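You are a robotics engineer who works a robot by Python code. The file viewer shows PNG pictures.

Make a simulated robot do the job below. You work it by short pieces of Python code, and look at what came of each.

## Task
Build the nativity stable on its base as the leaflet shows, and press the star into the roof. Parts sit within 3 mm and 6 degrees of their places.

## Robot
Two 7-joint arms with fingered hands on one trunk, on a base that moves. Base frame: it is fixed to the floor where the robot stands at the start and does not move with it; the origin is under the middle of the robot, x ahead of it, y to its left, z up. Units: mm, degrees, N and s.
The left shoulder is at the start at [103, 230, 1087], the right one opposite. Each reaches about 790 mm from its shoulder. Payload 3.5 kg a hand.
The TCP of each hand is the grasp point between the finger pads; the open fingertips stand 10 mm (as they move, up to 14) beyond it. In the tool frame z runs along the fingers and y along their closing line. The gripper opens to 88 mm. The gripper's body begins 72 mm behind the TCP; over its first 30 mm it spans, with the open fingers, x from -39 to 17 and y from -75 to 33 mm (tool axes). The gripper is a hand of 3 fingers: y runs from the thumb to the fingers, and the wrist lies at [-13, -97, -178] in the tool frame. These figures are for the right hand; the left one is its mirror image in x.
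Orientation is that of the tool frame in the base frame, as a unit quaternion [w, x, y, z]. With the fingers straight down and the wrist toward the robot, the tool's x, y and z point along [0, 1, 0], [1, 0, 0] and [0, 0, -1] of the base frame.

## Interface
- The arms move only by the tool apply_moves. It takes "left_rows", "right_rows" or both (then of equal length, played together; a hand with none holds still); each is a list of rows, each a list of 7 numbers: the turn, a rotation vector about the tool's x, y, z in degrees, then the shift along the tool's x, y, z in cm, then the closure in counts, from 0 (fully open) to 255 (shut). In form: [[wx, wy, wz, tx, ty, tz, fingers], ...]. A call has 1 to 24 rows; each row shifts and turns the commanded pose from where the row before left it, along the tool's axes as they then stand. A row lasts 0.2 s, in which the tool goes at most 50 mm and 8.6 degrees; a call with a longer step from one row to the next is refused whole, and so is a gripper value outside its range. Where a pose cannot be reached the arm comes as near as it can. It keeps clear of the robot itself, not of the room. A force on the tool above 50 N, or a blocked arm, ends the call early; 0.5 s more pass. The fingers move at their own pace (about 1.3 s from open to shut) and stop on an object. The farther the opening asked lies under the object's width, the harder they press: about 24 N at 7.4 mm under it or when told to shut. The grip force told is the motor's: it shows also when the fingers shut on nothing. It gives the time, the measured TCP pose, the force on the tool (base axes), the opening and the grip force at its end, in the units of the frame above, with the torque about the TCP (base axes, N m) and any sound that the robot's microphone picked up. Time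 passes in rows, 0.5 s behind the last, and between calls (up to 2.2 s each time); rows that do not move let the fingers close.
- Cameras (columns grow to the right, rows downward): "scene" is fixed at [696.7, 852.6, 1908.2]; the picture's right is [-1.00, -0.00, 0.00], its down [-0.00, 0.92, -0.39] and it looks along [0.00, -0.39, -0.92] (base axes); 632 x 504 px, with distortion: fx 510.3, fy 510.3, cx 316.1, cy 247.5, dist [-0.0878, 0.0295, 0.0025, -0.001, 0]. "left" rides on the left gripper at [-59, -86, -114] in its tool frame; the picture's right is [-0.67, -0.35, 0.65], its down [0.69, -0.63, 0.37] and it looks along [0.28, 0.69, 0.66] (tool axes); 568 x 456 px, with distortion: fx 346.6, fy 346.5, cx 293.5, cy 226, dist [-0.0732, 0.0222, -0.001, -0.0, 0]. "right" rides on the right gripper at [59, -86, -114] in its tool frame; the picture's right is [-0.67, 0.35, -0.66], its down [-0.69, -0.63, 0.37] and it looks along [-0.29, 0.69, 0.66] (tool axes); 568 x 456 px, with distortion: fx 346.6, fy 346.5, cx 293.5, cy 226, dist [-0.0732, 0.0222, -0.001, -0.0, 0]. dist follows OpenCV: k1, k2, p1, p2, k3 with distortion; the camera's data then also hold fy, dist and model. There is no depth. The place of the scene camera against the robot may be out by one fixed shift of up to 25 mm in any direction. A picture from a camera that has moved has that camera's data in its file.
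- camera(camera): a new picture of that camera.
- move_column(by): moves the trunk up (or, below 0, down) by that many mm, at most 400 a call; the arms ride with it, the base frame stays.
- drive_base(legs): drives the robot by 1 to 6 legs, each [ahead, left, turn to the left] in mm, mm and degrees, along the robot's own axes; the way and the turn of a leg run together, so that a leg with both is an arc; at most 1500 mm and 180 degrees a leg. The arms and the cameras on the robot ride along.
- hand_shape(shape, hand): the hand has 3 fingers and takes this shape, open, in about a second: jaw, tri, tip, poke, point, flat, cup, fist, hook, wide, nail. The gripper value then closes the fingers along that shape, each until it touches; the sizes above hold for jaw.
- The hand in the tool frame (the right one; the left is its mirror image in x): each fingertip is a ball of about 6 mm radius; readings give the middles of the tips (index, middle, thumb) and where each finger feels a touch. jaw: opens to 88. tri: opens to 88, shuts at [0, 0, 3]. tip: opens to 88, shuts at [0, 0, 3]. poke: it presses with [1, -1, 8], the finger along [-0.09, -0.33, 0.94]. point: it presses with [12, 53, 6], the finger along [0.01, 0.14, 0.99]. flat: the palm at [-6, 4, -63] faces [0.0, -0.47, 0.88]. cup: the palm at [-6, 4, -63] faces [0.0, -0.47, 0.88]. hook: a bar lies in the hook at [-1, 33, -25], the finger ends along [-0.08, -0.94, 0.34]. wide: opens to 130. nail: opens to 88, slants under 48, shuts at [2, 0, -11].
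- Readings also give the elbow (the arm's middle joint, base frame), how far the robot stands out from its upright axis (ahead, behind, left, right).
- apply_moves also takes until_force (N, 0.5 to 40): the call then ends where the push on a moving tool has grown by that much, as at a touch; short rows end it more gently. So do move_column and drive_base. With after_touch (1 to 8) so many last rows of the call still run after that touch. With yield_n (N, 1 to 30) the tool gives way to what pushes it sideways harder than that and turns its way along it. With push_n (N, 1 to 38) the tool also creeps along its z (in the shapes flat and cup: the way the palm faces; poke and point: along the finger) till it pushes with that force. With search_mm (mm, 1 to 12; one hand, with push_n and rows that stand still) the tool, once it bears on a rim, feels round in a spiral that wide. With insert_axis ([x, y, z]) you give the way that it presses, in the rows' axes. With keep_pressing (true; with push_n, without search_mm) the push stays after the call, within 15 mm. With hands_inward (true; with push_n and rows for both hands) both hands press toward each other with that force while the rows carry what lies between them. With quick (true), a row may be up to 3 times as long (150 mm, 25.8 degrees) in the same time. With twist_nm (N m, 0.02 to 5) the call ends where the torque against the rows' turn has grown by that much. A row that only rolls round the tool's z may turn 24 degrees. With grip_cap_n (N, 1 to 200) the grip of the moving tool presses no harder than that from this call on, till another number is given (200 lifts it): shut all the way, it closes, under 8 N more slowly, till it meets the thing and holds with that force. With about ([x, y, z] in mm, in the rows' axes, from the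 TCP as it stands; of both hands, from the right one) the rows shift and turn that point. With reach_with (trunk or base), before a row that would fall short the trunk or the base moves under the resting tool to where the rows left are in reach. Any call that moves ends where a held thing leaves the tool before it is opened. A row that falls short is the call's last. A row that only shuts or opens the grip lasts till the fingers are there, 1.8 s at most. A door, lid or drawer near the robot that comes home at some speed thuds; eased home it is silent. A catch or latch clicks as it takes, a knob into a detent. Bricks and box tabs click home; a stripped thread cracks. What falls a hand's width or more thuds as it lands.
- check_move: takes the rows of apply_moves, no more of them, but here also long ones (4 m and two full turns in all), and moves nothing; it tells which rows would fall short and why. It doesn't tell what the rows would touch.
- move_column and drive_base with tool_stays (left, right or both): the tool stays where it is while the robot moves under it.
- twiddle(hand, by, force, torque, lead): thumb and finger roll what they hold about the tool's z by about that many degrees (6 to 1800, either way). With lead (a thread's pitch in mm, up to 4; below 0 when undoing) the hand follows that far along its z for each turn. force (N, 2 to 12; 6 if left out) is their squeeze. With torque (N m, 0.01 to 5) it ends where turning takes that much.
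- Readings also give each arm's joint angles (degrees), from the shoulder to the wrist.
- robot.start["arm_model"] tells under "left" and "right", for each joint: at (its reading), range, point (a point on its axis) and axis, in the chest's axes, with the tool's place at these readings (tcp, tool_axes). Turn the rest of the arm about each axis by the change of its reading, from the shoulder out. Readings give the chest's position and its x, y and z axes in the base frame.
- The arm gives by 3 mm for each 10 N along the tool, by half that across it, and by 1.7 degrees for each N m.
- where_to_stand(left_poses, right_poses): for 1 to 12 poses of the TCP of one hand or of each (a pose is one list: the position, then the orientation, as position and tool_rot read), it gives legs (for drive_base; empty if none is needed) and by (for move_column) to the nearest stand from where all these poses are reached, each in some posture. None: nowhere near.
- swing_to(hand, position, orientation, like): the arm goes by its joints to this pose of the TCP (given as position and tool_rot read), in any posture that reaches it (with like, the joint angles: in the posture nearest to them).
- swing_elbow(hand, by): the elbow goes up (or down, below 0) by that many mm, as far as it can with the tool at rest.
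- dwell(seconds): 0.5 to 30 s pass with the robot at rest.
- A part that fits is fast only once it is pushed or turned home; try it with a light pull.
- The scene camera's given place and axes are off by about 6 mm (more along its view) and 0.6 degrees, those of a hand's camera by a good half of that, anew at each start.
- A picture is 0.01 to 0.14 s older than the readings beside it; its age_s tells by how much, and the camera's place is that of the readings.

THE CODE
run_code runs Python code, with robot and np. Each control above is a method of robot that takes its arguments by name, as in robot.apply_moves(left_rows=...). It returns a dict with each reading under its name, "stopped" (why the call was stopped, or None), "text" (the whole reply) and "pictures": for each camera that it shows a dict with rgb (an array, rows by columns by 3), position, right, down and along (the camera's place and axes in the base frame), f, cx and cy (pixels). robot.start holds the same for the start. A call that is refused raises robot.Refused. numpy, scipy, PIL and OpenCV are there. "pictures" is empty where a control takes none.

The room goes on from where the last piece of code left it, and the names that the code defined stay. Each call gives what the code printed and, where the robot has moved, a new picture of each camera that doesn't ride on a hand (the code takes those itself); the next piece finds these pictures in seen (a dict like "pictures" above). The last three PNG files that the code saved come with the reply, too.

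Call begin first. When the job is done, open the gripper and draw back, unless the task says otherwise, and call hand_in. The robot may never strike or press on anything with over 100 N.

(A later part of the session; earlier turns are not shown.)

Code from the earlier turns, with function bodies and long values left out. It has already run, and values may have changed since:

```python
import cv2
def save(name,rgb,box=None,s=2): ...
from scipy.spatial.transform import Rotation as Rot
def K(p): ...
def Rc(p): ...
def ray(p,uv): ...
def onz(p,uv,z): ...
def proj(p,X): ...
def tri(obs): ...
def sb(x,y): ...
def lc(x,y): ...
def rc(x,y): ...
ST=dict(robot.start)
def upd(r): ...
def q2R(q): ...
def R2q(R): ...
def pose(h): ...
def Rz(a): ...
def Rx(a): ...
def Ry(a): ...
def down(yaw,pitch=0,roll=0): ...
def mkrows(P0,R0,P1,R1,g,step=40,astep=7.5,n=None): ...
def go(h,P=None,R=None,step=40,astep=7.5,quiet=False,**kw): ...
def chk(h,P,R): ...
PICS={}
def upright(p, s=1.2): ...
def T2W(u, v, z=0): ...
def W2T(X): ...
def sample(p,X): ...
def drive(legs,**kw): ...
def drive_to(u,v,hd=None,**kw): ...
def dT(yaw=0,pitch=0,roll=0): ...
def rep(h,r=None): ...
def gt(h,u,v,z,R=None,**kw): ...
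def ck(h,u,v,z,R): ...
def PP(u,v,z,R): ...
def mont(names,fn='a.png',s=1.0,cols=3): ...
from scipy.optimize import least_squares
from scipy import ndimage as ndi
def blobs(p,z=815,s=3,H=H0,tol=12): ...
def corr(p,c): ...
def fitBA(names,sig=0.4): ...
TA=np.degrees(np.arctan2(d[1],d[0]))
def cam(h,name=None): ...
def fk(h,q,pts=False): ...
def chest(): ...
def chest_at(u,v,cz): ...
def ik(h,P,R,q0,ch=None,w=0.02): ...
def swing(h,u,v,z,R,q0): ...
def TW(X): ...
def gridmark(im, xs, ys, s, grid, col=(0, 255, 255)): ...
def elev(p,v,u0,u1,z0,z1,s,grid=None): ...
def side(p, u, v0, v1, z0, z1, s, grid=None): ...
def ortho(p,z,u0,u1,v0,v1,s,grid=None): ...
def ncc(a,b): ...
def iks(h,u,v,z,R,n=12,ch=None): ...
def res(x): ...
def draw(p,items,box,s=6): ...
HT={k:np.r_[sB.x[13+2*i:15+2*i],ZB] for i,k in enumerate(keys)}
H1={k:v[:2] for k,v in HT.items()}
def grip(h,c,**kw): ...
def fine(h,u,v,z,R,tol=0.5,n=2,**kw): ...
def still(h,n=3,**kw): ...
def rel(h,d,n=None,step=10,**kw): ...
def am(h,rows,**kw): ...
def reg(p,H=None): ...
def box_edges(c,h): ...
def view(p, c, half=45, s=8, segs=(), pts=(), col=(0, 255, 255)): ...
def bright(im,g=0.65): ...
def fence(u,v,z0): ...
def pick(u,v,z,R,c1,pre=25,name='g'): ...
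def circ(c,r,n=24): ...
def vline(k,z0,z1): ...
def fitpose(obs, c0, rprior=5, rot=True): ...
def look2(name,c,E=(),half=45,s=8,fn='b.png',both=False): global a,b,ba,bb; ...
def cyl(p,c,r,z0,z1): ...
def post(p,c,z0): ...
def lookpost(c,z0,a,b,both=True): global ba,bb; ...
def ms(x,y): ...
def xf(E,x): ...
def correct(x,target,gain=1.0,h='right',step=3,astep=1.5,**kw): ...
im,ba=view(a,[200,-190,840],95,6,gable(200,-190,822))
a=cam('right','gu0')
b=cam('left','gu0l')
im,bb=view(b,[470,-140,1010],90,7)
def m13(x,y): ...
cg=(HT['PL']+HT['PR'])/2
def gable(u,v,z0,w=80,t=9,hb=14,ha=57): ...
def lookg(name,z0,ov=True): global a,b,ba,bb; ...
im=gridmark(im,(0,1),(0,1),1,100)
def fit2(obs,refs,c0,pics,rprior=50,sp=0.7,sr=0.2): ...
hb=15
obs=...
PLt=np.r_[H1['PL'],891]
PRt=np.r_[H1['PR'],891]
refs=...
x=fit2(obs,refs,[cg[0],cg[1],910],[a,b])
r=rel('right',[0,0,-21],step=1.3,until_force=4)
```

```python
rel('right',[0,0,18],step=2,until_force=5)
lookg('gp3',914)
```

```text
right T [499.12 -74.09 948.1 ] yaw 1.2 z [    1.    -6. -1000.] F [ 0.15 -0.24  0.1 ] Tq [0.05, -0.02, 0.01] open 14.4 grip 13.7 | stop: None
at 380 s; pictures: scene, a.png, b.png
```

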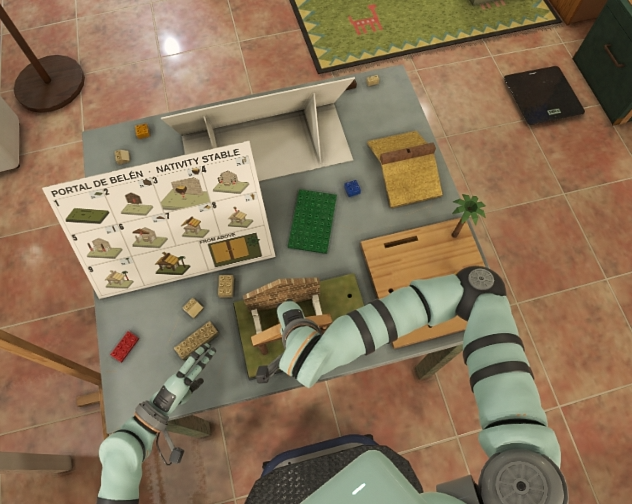

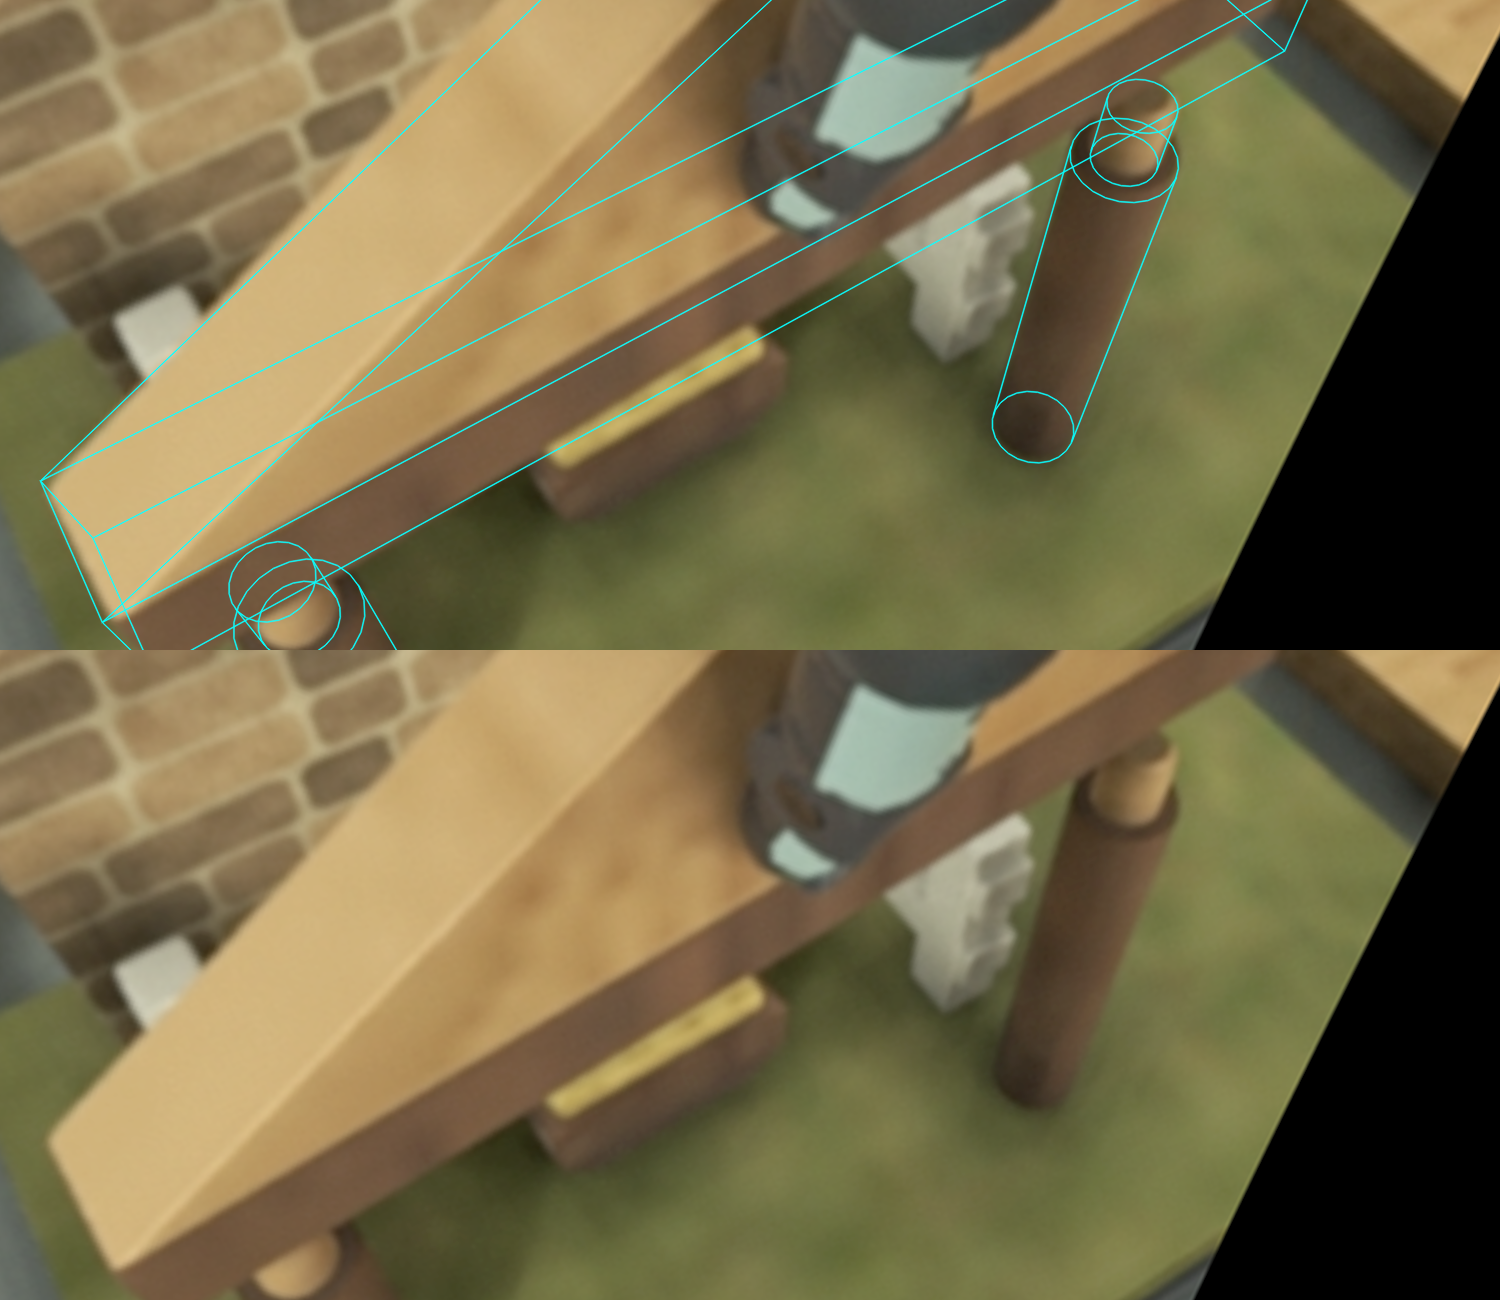

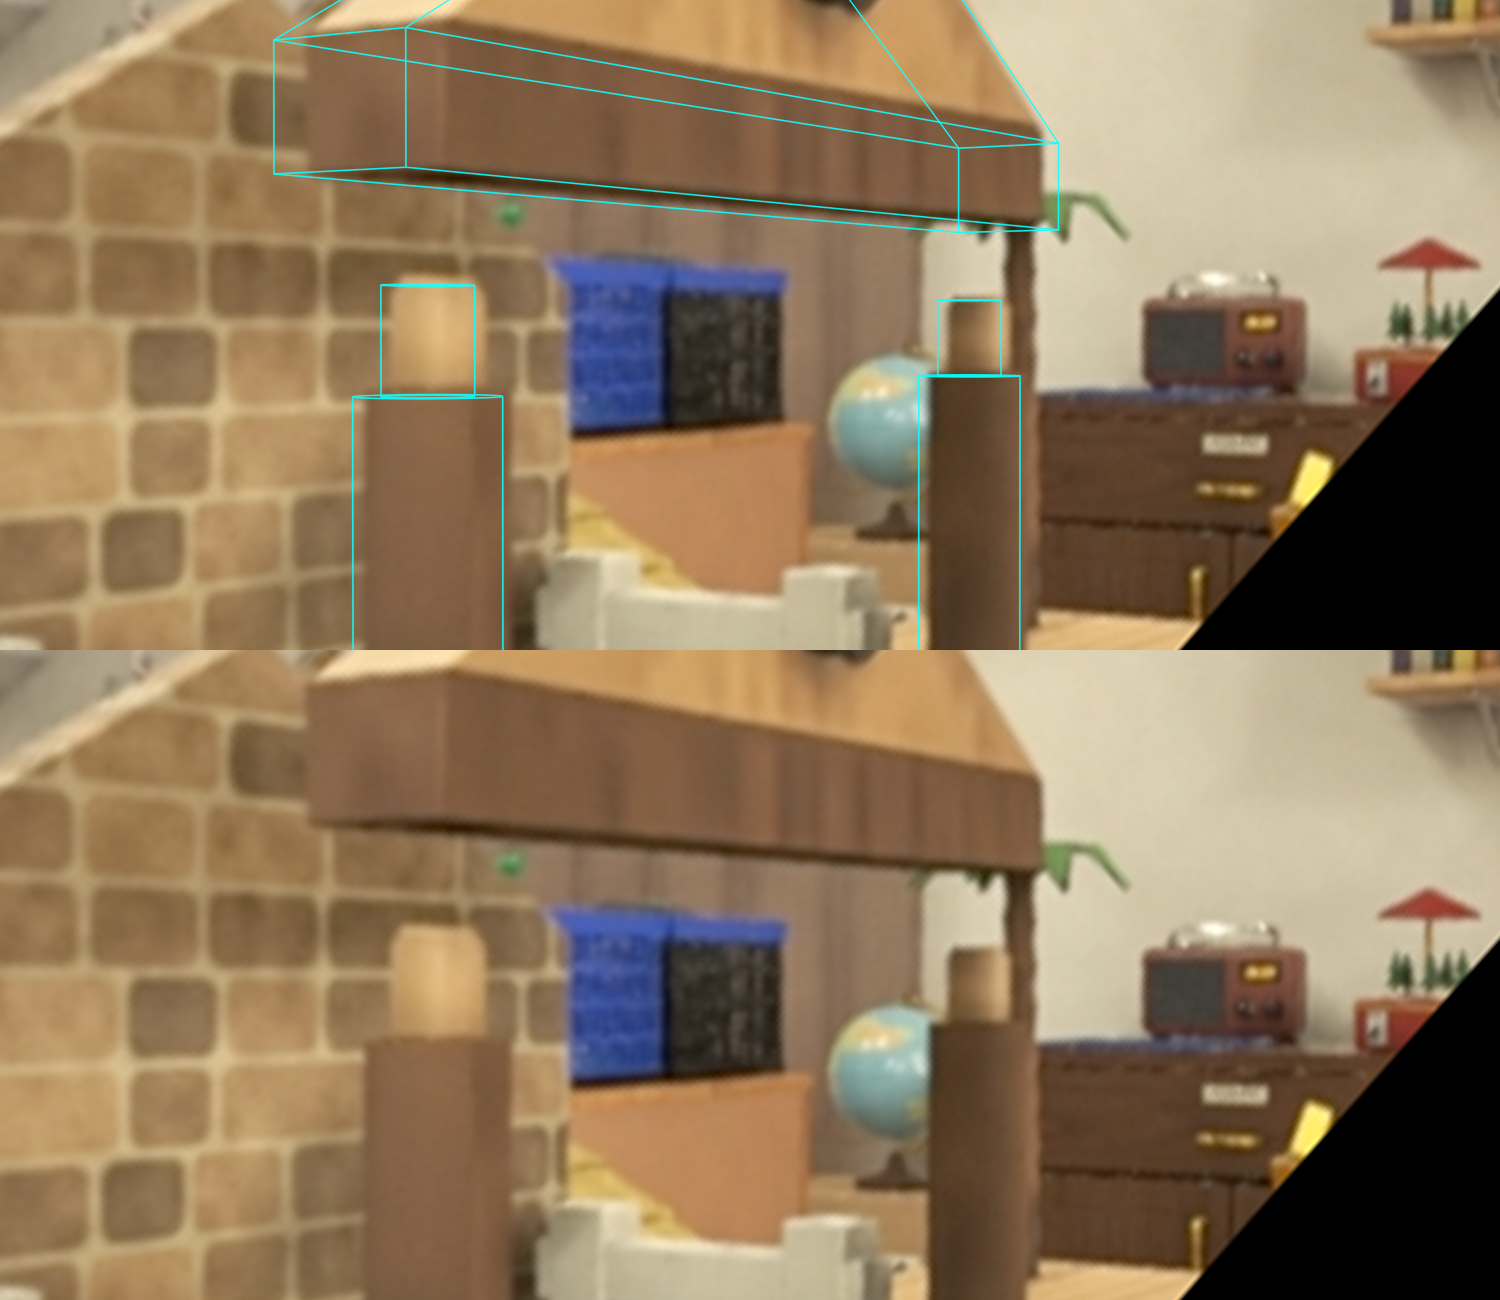

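```python
def edge_meas(p,A,B,rng_px=3,n=None,t0=0.08,t1=0.92):
    # returns list of (t, pixel on the picture's edge, normal)
    pa,pb=proj(p,TW(np.array([A,B])));L=np.linalg.norm(pb-pa);n=n or int(np.clip(L/5,3,25))
    im=p.setdefault('_f',cv2.GaussianBlur(np.sqrt(p['rgb'].astype(np.float32)),(0,0),0.6));out=[]
    for t in np.linspace(t0,t1,n):
        X=A+(B-A)*t;q,q2=proj(p,TW(np.array([X,X+(B-A)*0.01])));d=(q2-q)/np.linalg.norm(q2-q);nn=np.array([-d[1],d[0]])
        ss=np.arange(-rng_px-1,rng_px+1.01,0.25);pts=q+ss[:,None,None]*nn+np.array([-1.5,-.75,0,.75,1.5])[None,:,None]*d
        if pts.min()<1 or pts[...,0].max()>566 or pts[...,1].max()>454: continue
        pr=np.stack([ndi.map_coordinates(im[...,k],[pts[...,1],pts[...,0]],order=1) for k in range(3)],-1).mean(1)
        g=np.linalg.norm(pr[4:]-pr[:-4],axis=1);s2=ss[2:-2];g=ndi.gaussian_filter1d(g,1.5);i=np.argmax(g)
        if 0<i<len(g)-1 and g[i]>0.25:
            di=0.5*(g[i-1]-g[i+1])/(g[i-1]-2*g[i]+g[i+1]);out.append((t,q+(s2[i]+di*.25)*nn,nn))
    return out
def efit(items,refs,x0,pics,rngs=(5,3,2,1.5),rprior=50,sp=0.7,sr=0.2,verbose=True):
    # items: (pic index, A, B) in the part's frame; refs: (pic index, A, B) in the table frame
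    x=np.r_[x0,np.zeros(6*len(pics))]
    for rg in rngs:
        Q=[corr(p,x[6+6*i:12+6*i]) for i,p in enumerate(pics)];R=Rot.from_rotvec(x[3:6],degrees=True).as_matrix();M=[]
        for mov,lst in((1,items),(0,refs)):
            for i,A,B in lst:
                A=np.array(A,float);B=np.array(B,float)
                for t,q,nn in edge_meas(Q[i],*( (x[:3]+R@A,x[:3]+R@B) if mov else (A,B)),rng_px=rg): M.append((i,mov,A+(B-A)*t,q,nn))
        I=np.array([m[0] for m in M]);MV=np.array([m[1] for m in M],bool);X=np.array([m[2] for m in M]);UV=np.array([m[3] for m in M]);N=np.array([m[4] for m in M])
        def f(x):
            R=Rot.from_rotvec(x[3:6],degrees=True).as_matrix();Y=np.where(MV[:,None],X@R.T+x[:3],X);r=np.zeros(len(X))
            for i,p in enumerate(pics):
                k=I==i
                if k.any(): r[k]=((proj(corr(p,x[6+6*i:12+6*i]),TW(Y[k]))-UV[k])*N[k]).sum(1)/0.5
            return np.r_[r,(x[3:6]-x0[3:6])/rprior,x[6:]/np.tile([sp]*3+[sr]*3,len(pics))]
        s=least_squares(f,x,loss='soft_l1');x=s.x
    if verbose: print('pos',x[:3],'rot',x[3:6],'n',len(X),'med px %.2f'%(np.median(np.abs(s.fun[:len(X)]))*.5),'cam',x[6:])
    return x[:6],[corr(p,x[6+6*i:12+6*i]) for i,p in enumerate(pics)]
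hb=15;ha=58
def gitems():
    it=[]
    it+=[(0,(80,9,0),(-80,9,0)),(0,(80,9,hb),(15,9,hb)),(0,(-35,9,hb),(-80,9,hb)),(0,(80,9,hb),(80,-9,hb)),(0,(80,9,0),(80,9,hb)),(0,(-80,9,0),(-80,9,hb)),(0,(80,-9,hb),(20,-9,hb+(ha-hb)*.75))]
    it+=[(1,(80,9,hb),(-80,9,hb)),(1,(80,-9,0),(80,-9,hb)),(1,(-80,9,0),(-80,9,hb)),(1,(-80,9,hb),(-20,9,hb+(ha-hb)*.75)),(1,(80,-9,0),(-80,-9,0)),(1,(80,-9,hb),(20,-9,hb+(ha-hb)*.75))]
    return it
def prefs(pics):
    r=[]
    for i,p in enumerate(pics):
        for k in('PL','PR'):
            r+=[(i,A,B) for A,B in cyl(p,H1[k],8,815 if i==0 else 862,886)[:2]]
            if i==0: r+=[(i,A,B) for A,B in circ([*H1[k],891],8,10) if (A+B)[1]/2>H1[k][1]+3]
            else: r+=[(i,A,B) for A,B in cyl(p,H1[k],5,892,901)[:2]]
    return r
def showg(x,Q,fn='a.png'):
    ims=[]
    for q in Q:
        E=xf(gable(0,0,0,hb=hb,ha=ha),x)+post(q,HT['PL'],808)+post(q,HT['PR'],808)
        ims+=[bright(view(q,[*H1[k],900],28,13,E)[0],.8) for k in('PL','PR')]
    mont(ims,fn,cols=2)
    R=Rot.from_rotvec(x[3:],degrees=True).as_matrix()
    print('holes - pins: L',x[:3]+R@[66.2,0,0]-np.r_[H1['PL'],903],'R',x[:3]+R@[-66.2,0,0]-np.r_[H1['PR'],903])
x,Q=efit(gitems(),prefs([a,b]),np.array([498.5,-73.5,914.5,0,0,2.5]),[a,b]);showg(x,Q)
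x1,Q1=efit(gitems(),prefs([PICS['gp1'],PICS['gp1l']]),np.array([499,-73,908,0,0,0]),[PICS['gp1'],PICS['gp1l']]);showg(x1,Q1,'b.png')
```

```text
pos [498.42 -73.6  914.62] rot [1.15 0.7  2.67] n 263 med px 0.14 cam [-0.11  1.02  0.29  0.13 -0.32 -0.09  0.04  0.42  0.61 -0.12 -0.09  0.01]
holes - pins: L [-0.84  2.07 10.84] R [-0.63 -3.69 12.4 ]
pos [499.18 -72.41 906.5 ] rot [ 1.83  0.09 -0.32] n 259 med px 0.20 cam [-0.39  0.66  0.99 -0.17 -0.02  0.04  0.36  0.4   0.56 -0.18 -0.02  0.15]
holes - pins: L [-0.01 -0.2   3.39] R [0.05 0.96 3.62]
at 380 s; pictures: a.png, b.png
```

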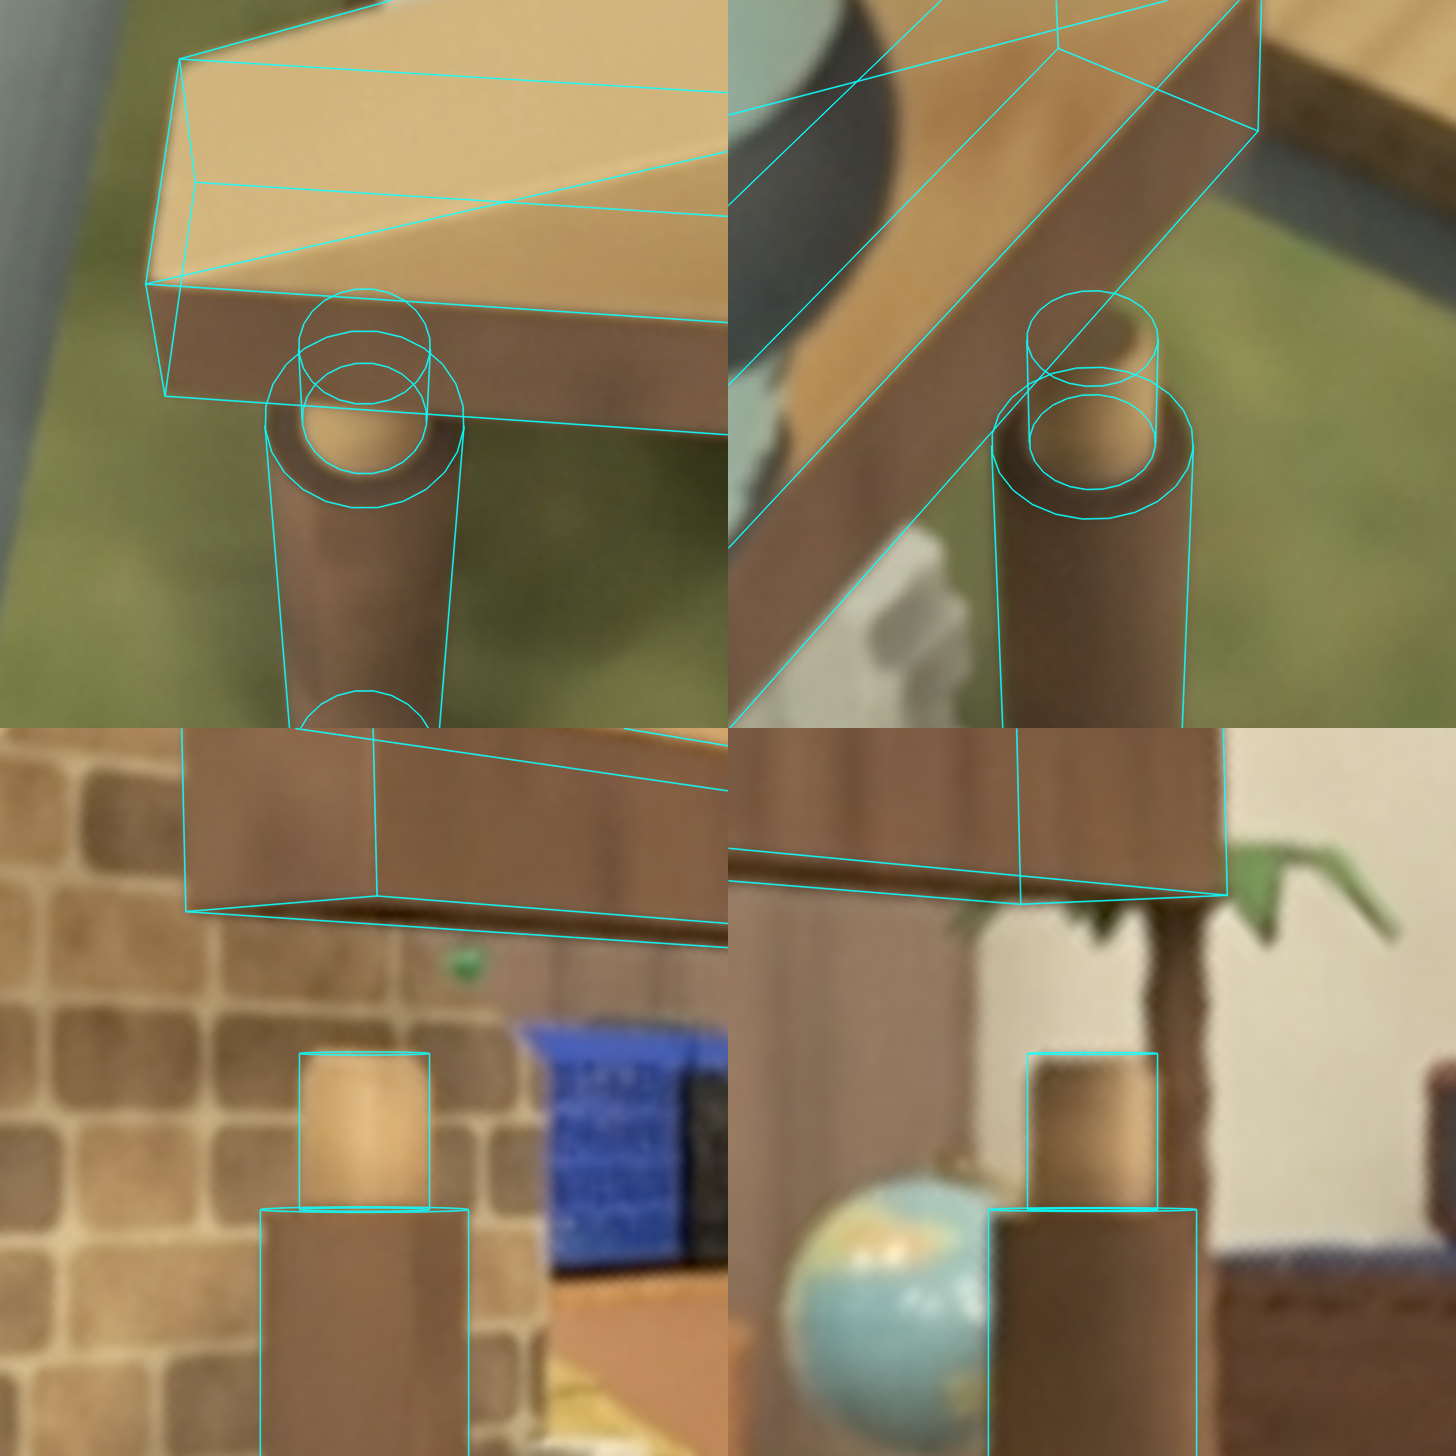

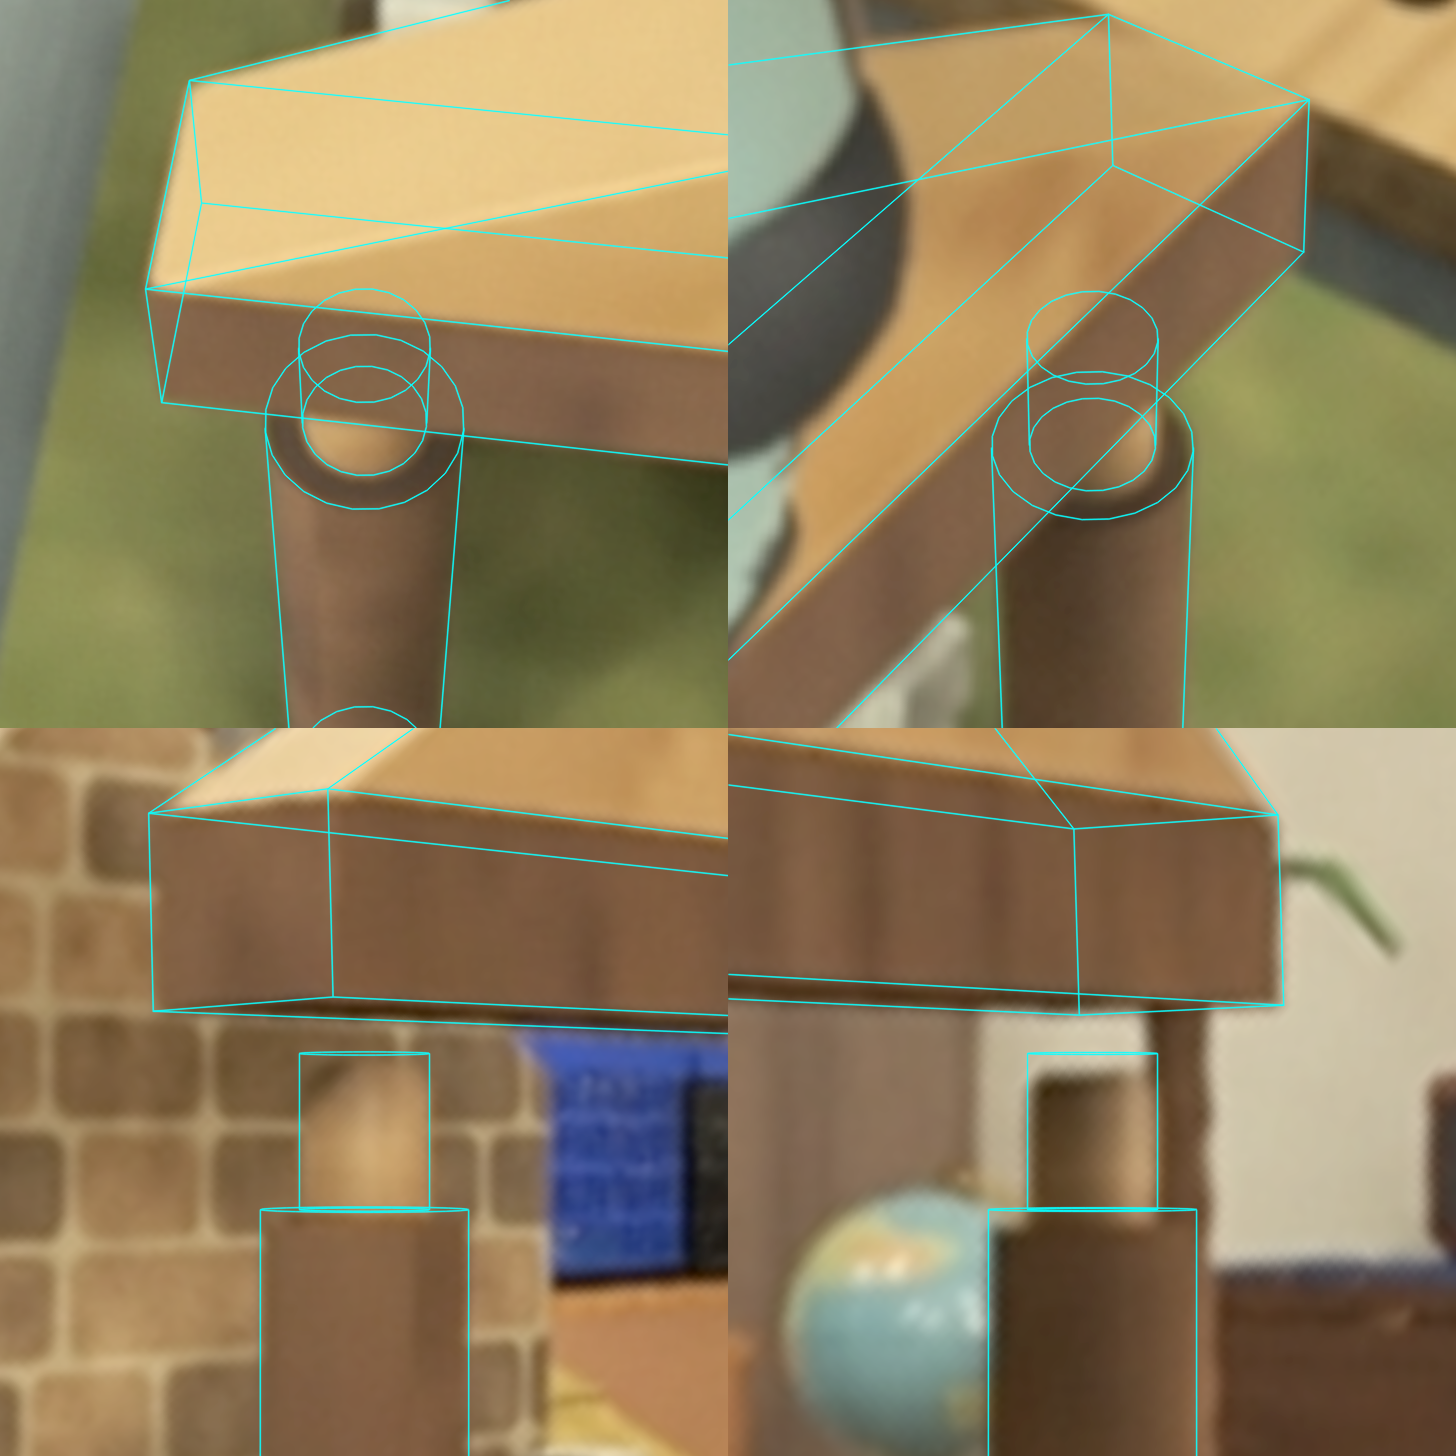

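```python
_prefs=prefs
def prefs(pics):
    r=_prefs(pics)
    for k in('PL','PR'):
        A,B=[e[1] for e in cyl(pics[1],H1[k],4,892,903)[:2]]; r+=[(1,A,B)]
    return r
def gmeas(x0):
    global a,b
    a=cam('right');b=cam('left')
    x,Q=efit(gitems(),prefs([a,b]),np.array(x0,float),[a,b],verbose=False)
    R=Rot.from_rotvec(x[3:],degrees=True).as_matrix()
    eL=x[:3]+R@[66.2,0,0]-np.r_[H1['PL'],903];eR=x[:3]+R@[-66.2,0,0]-np.r_[H1['PR'],903]
    print('   rot',x[3:],'L',eL,'R',eR,'grip',ST['right_grip_force']);return x,Q,eL,eR
def relcorrect(x,target,trot=(0,0,0),gains=(0.6,1,1)):
    y=x.copy();y[3:]=(x[3:]-np.array(trot))*np.array(gains);return correct(y,target)
x,Q,eL,eR=gmeas(x)
for it in range(6):
    relcorrect(x,[cg[0],cg[1],906 if it==0 else 905],(0,0,0.18))
    x,Q,eL,eR=gmeas([cg[0],cg[1],905.5,0.5,0,0.18])
    if max(np.linalg.norm(eL[:2]),np.linalg.norm(eR[:2]))<0.5: break
showg(x,Q)
```

```text
rot [1.15 0.75 2.63] L [-0.79  2.03 10.82] R [-0.58 -3.65 12.5 ] grip 13.7
to [499.35 -72.89 939.45]
right T [501.81 -71.97 940.1 ] yaw -1.2 z [   14.   -28. -1000.] F [-0.12  0.34  0.3 ] Tq [0.04, 0.0, -0.03] open 14.6 grip 14.2 | stop: None
   rot [ 0.36 -0.1  -0.37] L [ 0.57 -1.2   4.32] R [0.63 0.08 4.09] grip 14.2
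to [501.25 -71.27 937.89]
right T [500.4  -72.24 938.3 ] yaw -0.6 z [   13.   -26. -1000.] F [ 0.2  -0.46 -1.5 ] Tq [-0.03, 0.02, -0.03] open 14.6 grip 14.8 | stop: None
   rot [0.82 0.02 0.1 ] L [0.34 0.95 1.48] R [0.4  1.13 1.53] grip 14.8
to [500.02 -72.99 938.8 ]
right T [501.03 -72.61 937.5 ] yaw -0.5 z [  20.  -35. -999.] F [ 0.36  0.63 -0.8 ] Tq [0.0, 0.02, 0.0] open 14.6 grip 14.5 | stop: None
   rot [-0.25 -0.43  0.6 ] L [ 0.49  0.7  -1.08] R [ 0.56 -0.27 -2.07] grip 14.5
to [500.77 -72.92 941.06]
right T [501.03 -72.19 942.1 ] yaw -1.1 z [   8.  -33. -999.] F [ 0.51 -0.02 -0.7 ] Tq [-0.02, -0.02, 0.02] open 14.6 grip 14.4 | stop: None
   rot [ 0.15  0.15 -0.63] L [-0.66 -0.92  0.5 ] R [-0.6   0.97  0.84] grip 14.4
to [501.55 -72.12 943.44]
right T [501.   -71.05 944.  ] yaw -0.1 z [  10.  -31. -999.] F [ 0.51 -0.44 -0.5 ] Tq [0.02, -0.03, -0.04] open 14.6 grip 14.1 | stop: None
   rot [-2.73  1.33  0.88] L [-0.24  3.51  1.87] R [-0.13  1.97  5.  ] grip 14.1
to [500.3  -74.89 942.56]
right T [498.18 -77.46 943.3 ] yaw -1.1 z [  31.  -10. -999.] F [ 0.29  0.34 -0.4 ] Tq [0.01, -0.03, 0.03] open 14.6 grip 14.1 | stop: None
   rot [-0.24 -0.95  1.36] L [-0.91  0.8   3.14] R [-0.8  -1.92  0.94] grip 14.1
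holes - pins: L [-0.91  0.8   3.14] R [-0.8  -1.92  0.94]
at 384 s; pictures: scene, a.png
```

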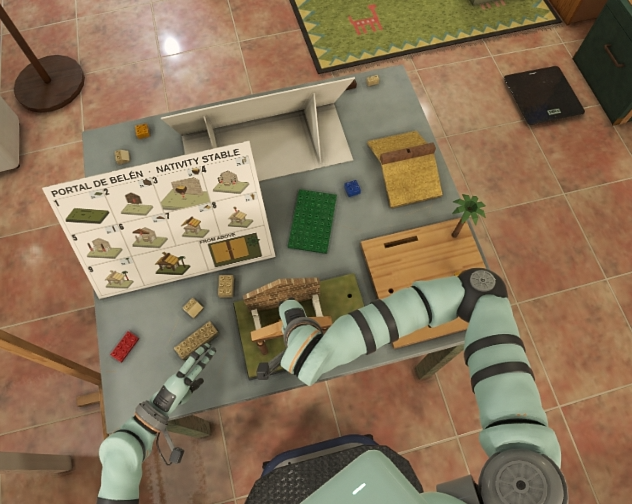

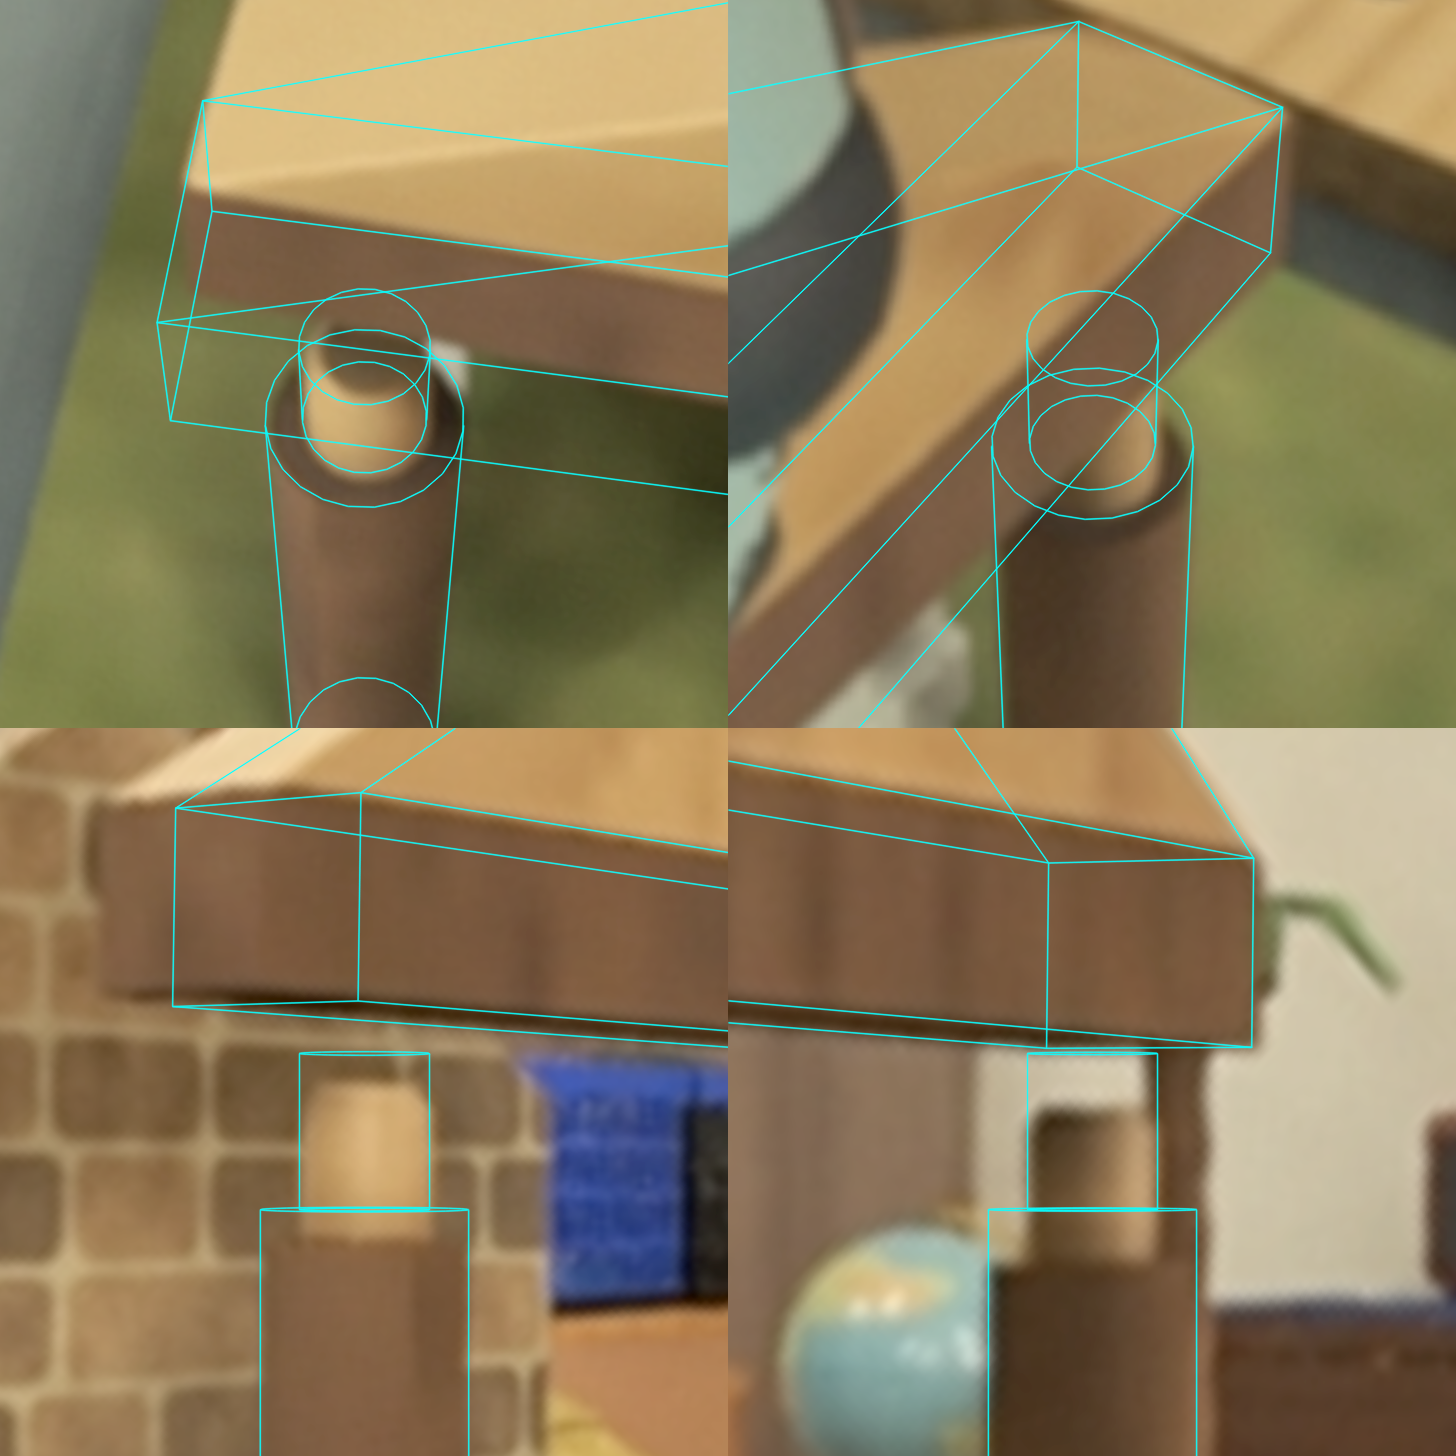

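```python
prefs=_prefs
pa,pb=PICS['gp3'],PICS['gp3l']
def prefs3(pics):
    r=_prefs(pics)
    for k in('PL','PR'):
        A,B=[e[1] for e in cyl(pics[1],H1[k],4,892,903)[:2]]; r+=[(1,A,B)]
    return r
x3,Q3=efit(gitems(),prefs3([pa,pb]),np.array([498.5,-73.5,914.5,1,0.7,2.6]),[pa,pb])
LFIX={k:Q3[1][k] for k in('position','right','down','along')}
def inhand(x,p): 
    Rt=Rz(-TA)@p['R'];return Rt.T@(x[:3]-W2T(p['tcp'])),Rt.T@Rot.from_rotvec(x[3:],degrees=True).as_matrix()
def predict(IH):
    P,R=pose('right');Rt=Rz(-TA)@R;return np.r_[W2T(P)+Rt@IH[0],Rot.from_matrix(Rt@IH[1]).as_rotvec(degrees=True)]
IH=inhand(x3,pa)
_efit=efit
import inspect
src='''
def efit(items,refs,x0,pics,rngs=(5,3,2,1.5),rprior=50,sig=None,verbose=True):
    sig=np.concatenate([[s[0]]*3+[s[1]]*3 for s in (sig or [(0.7,0.2)]*len(pics))])
    x=np.r_[x0,np.zeros(6*len(pics))]
    for rg in rngs:
        Q=[corr(p,x[6+6*i:12+6*i]) for i,p in enumerate(pics)];R=Rot.from_rotvec(x[3:6],degrees=True).as_matrix();M=[]
        for mov,lst in((1,items),(0,refs)):
            for i,A,B in lst:
                A=np.array(A,float);B=np.array(B,float)
                for t,q,nn in edge_meas(Q[i],*( (x[:3]+R@A,x[:3]+R@B) if mov else (A,B)),rng_px=rg if mov else min(rg,3)): M.append((i,mov,A+(B-A)*t,q,nn))
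        I=np.array([m[0] for m in M]);MV=np.array([m[1] for m in M],bool);X=np.array([m[2] for m in M]);UV=np.array([m[3] for m in M]);N=np.array([m[4] for m in M])
        def f(x):
            R=Rot.from_rotvec(x[3:6],degrees=True).as_matrix();Y=np.where(MV[:,None],X@R.T+x[:3],X);r=np.zeros(len(X))
            for i,p in enumerate(pics):
                k=I==i
                if k.any(): r[k]=((proj(corr(p,x[6+6*i:12+6*i]),TW(Y[k]))-UV[k])*N[k]).sum(1)/0.5
            r=np.sign(r)*np.sqrt(2*(np.sqrt(1+r*r)-1))
            return np.r_[r,(x[3:6]-x0[3:6])/rprior,x[6:]/sig]
        s=least_squares(f,x);x=s.x
    global FITQ
    FITQ=(int(MV.sum()),float(np.mean(np.abs(s.fun[:len(X)][MV])<1)))
    if verbose: print('pos',x[:3],'rot',x[3:6],'n,inl',FITQ,'cam',x[6:])
    return x[:6],[corr(p,x[6+6*i:12+6*i]) for i,p in enumerate(pics)]
'''
exec(src)
def gmeas():
    global a,b,IH
    a=cam('right');b=cam('left');b.update(LFIX)
    x,Q=efit(gitems(),prefs([a,b]),predict(IH),[a,b],sig=[(0.7,0.2),(0.1,0.02)],rngs=(6,4,3,2,1.5),verbose=False)
    R=Rot.from_rotvec(x[3:],degrees=True).as_matrix()
    eL=x[:3]+R@[66.2,0,0]-np.r_[H1['PL'],903];eR=x[:3]+R@[-66.2,0,0]-np.r_[H1['PR'],903]
    print('   rot',x[3:],'L',eL,'R',eR,'grip',ST['right_grip_force'],FITQ,'dev from predicted',x-predict(IH))
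    if FITQ[1]>0.75: IH=inhand(x,a)
    return x,Q,eL,eR
x,Q,eL,eR=gmeas();showg(x,Q)
```

```text
pos [498.45 -73.6  914.66] rot [1.14 0.77 2.65] n 269 med px 0.14 cam [-0.14  0.98  0.24  0.12 -0.31 -0.1   0.2   0.66  0.56 -0.09 -0.12 -0.06]
   rot [ 1.15 -0.76 -2.39] L [-0.7  -7.24  6.68] R [-0.51 -1.28  4.97] grip 14.1 (178, 0.8820224719101124) dev from predicted [ 0.02  0.02 -1.03  0.23  0.2  -2.86]
holes - pins: L [-0.7  -7.24  6.68] R [-0.51 -1.28  4.97]
at 384 s; pictures: a.png
```

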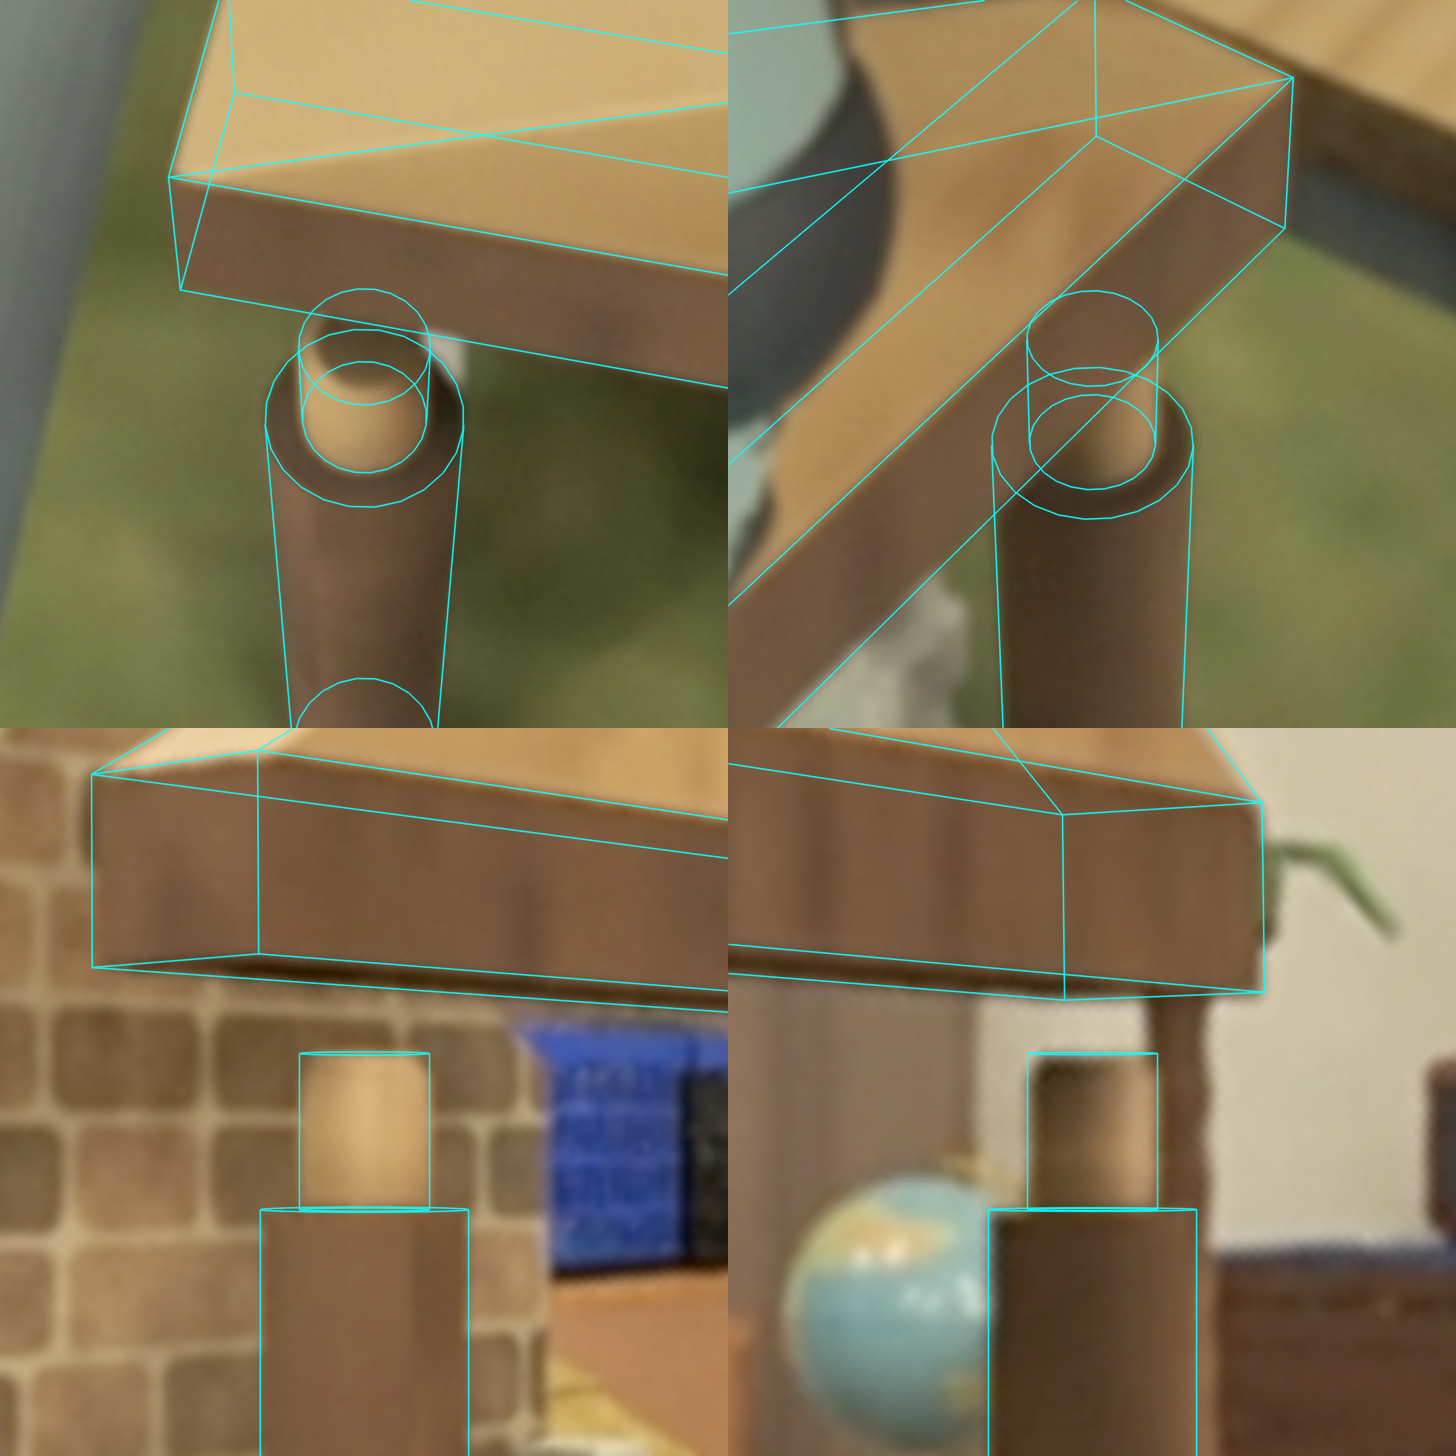

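```python
for it in range(5):
    relcorrect(x,[cg[0],cg[1],906 if it==0 else 905],(0,0,0.18),gains=(0.5,1,1))
    x,Q,eL,eR=gmeas()
    if FITQ[1]<0.75 or max(np.linalg.norm(eL[:2]),np.linalg.norm(eR[:2]))<0.6: break
showg(x,Q)
```

```text
to [499.26 -72.86 940.48]
right T [500.84 -73.38 938.5 ] yaw 1.7 z [   25.   -15. -1000.] F [ 0.2  -0.87 -0.8 ] Tq [0.02, -0.01, -0.02] open 14.6 grip 14.1 | stop: None
   rot [ 0.87 -0.51  0.34] L [0.43 0.36 3.17] R [ 0.49 -0.    1.98] grip 14.1 (175, 0.9028571428571428) dev from predicted [-1.34  0.55  1.56  0.05 -0.17 -0.03]
holes - pins: L [0.43 0.36 3.17] R [ 0.49 -0.    1.98]
at 385 s; pictures: scene, a.png
```

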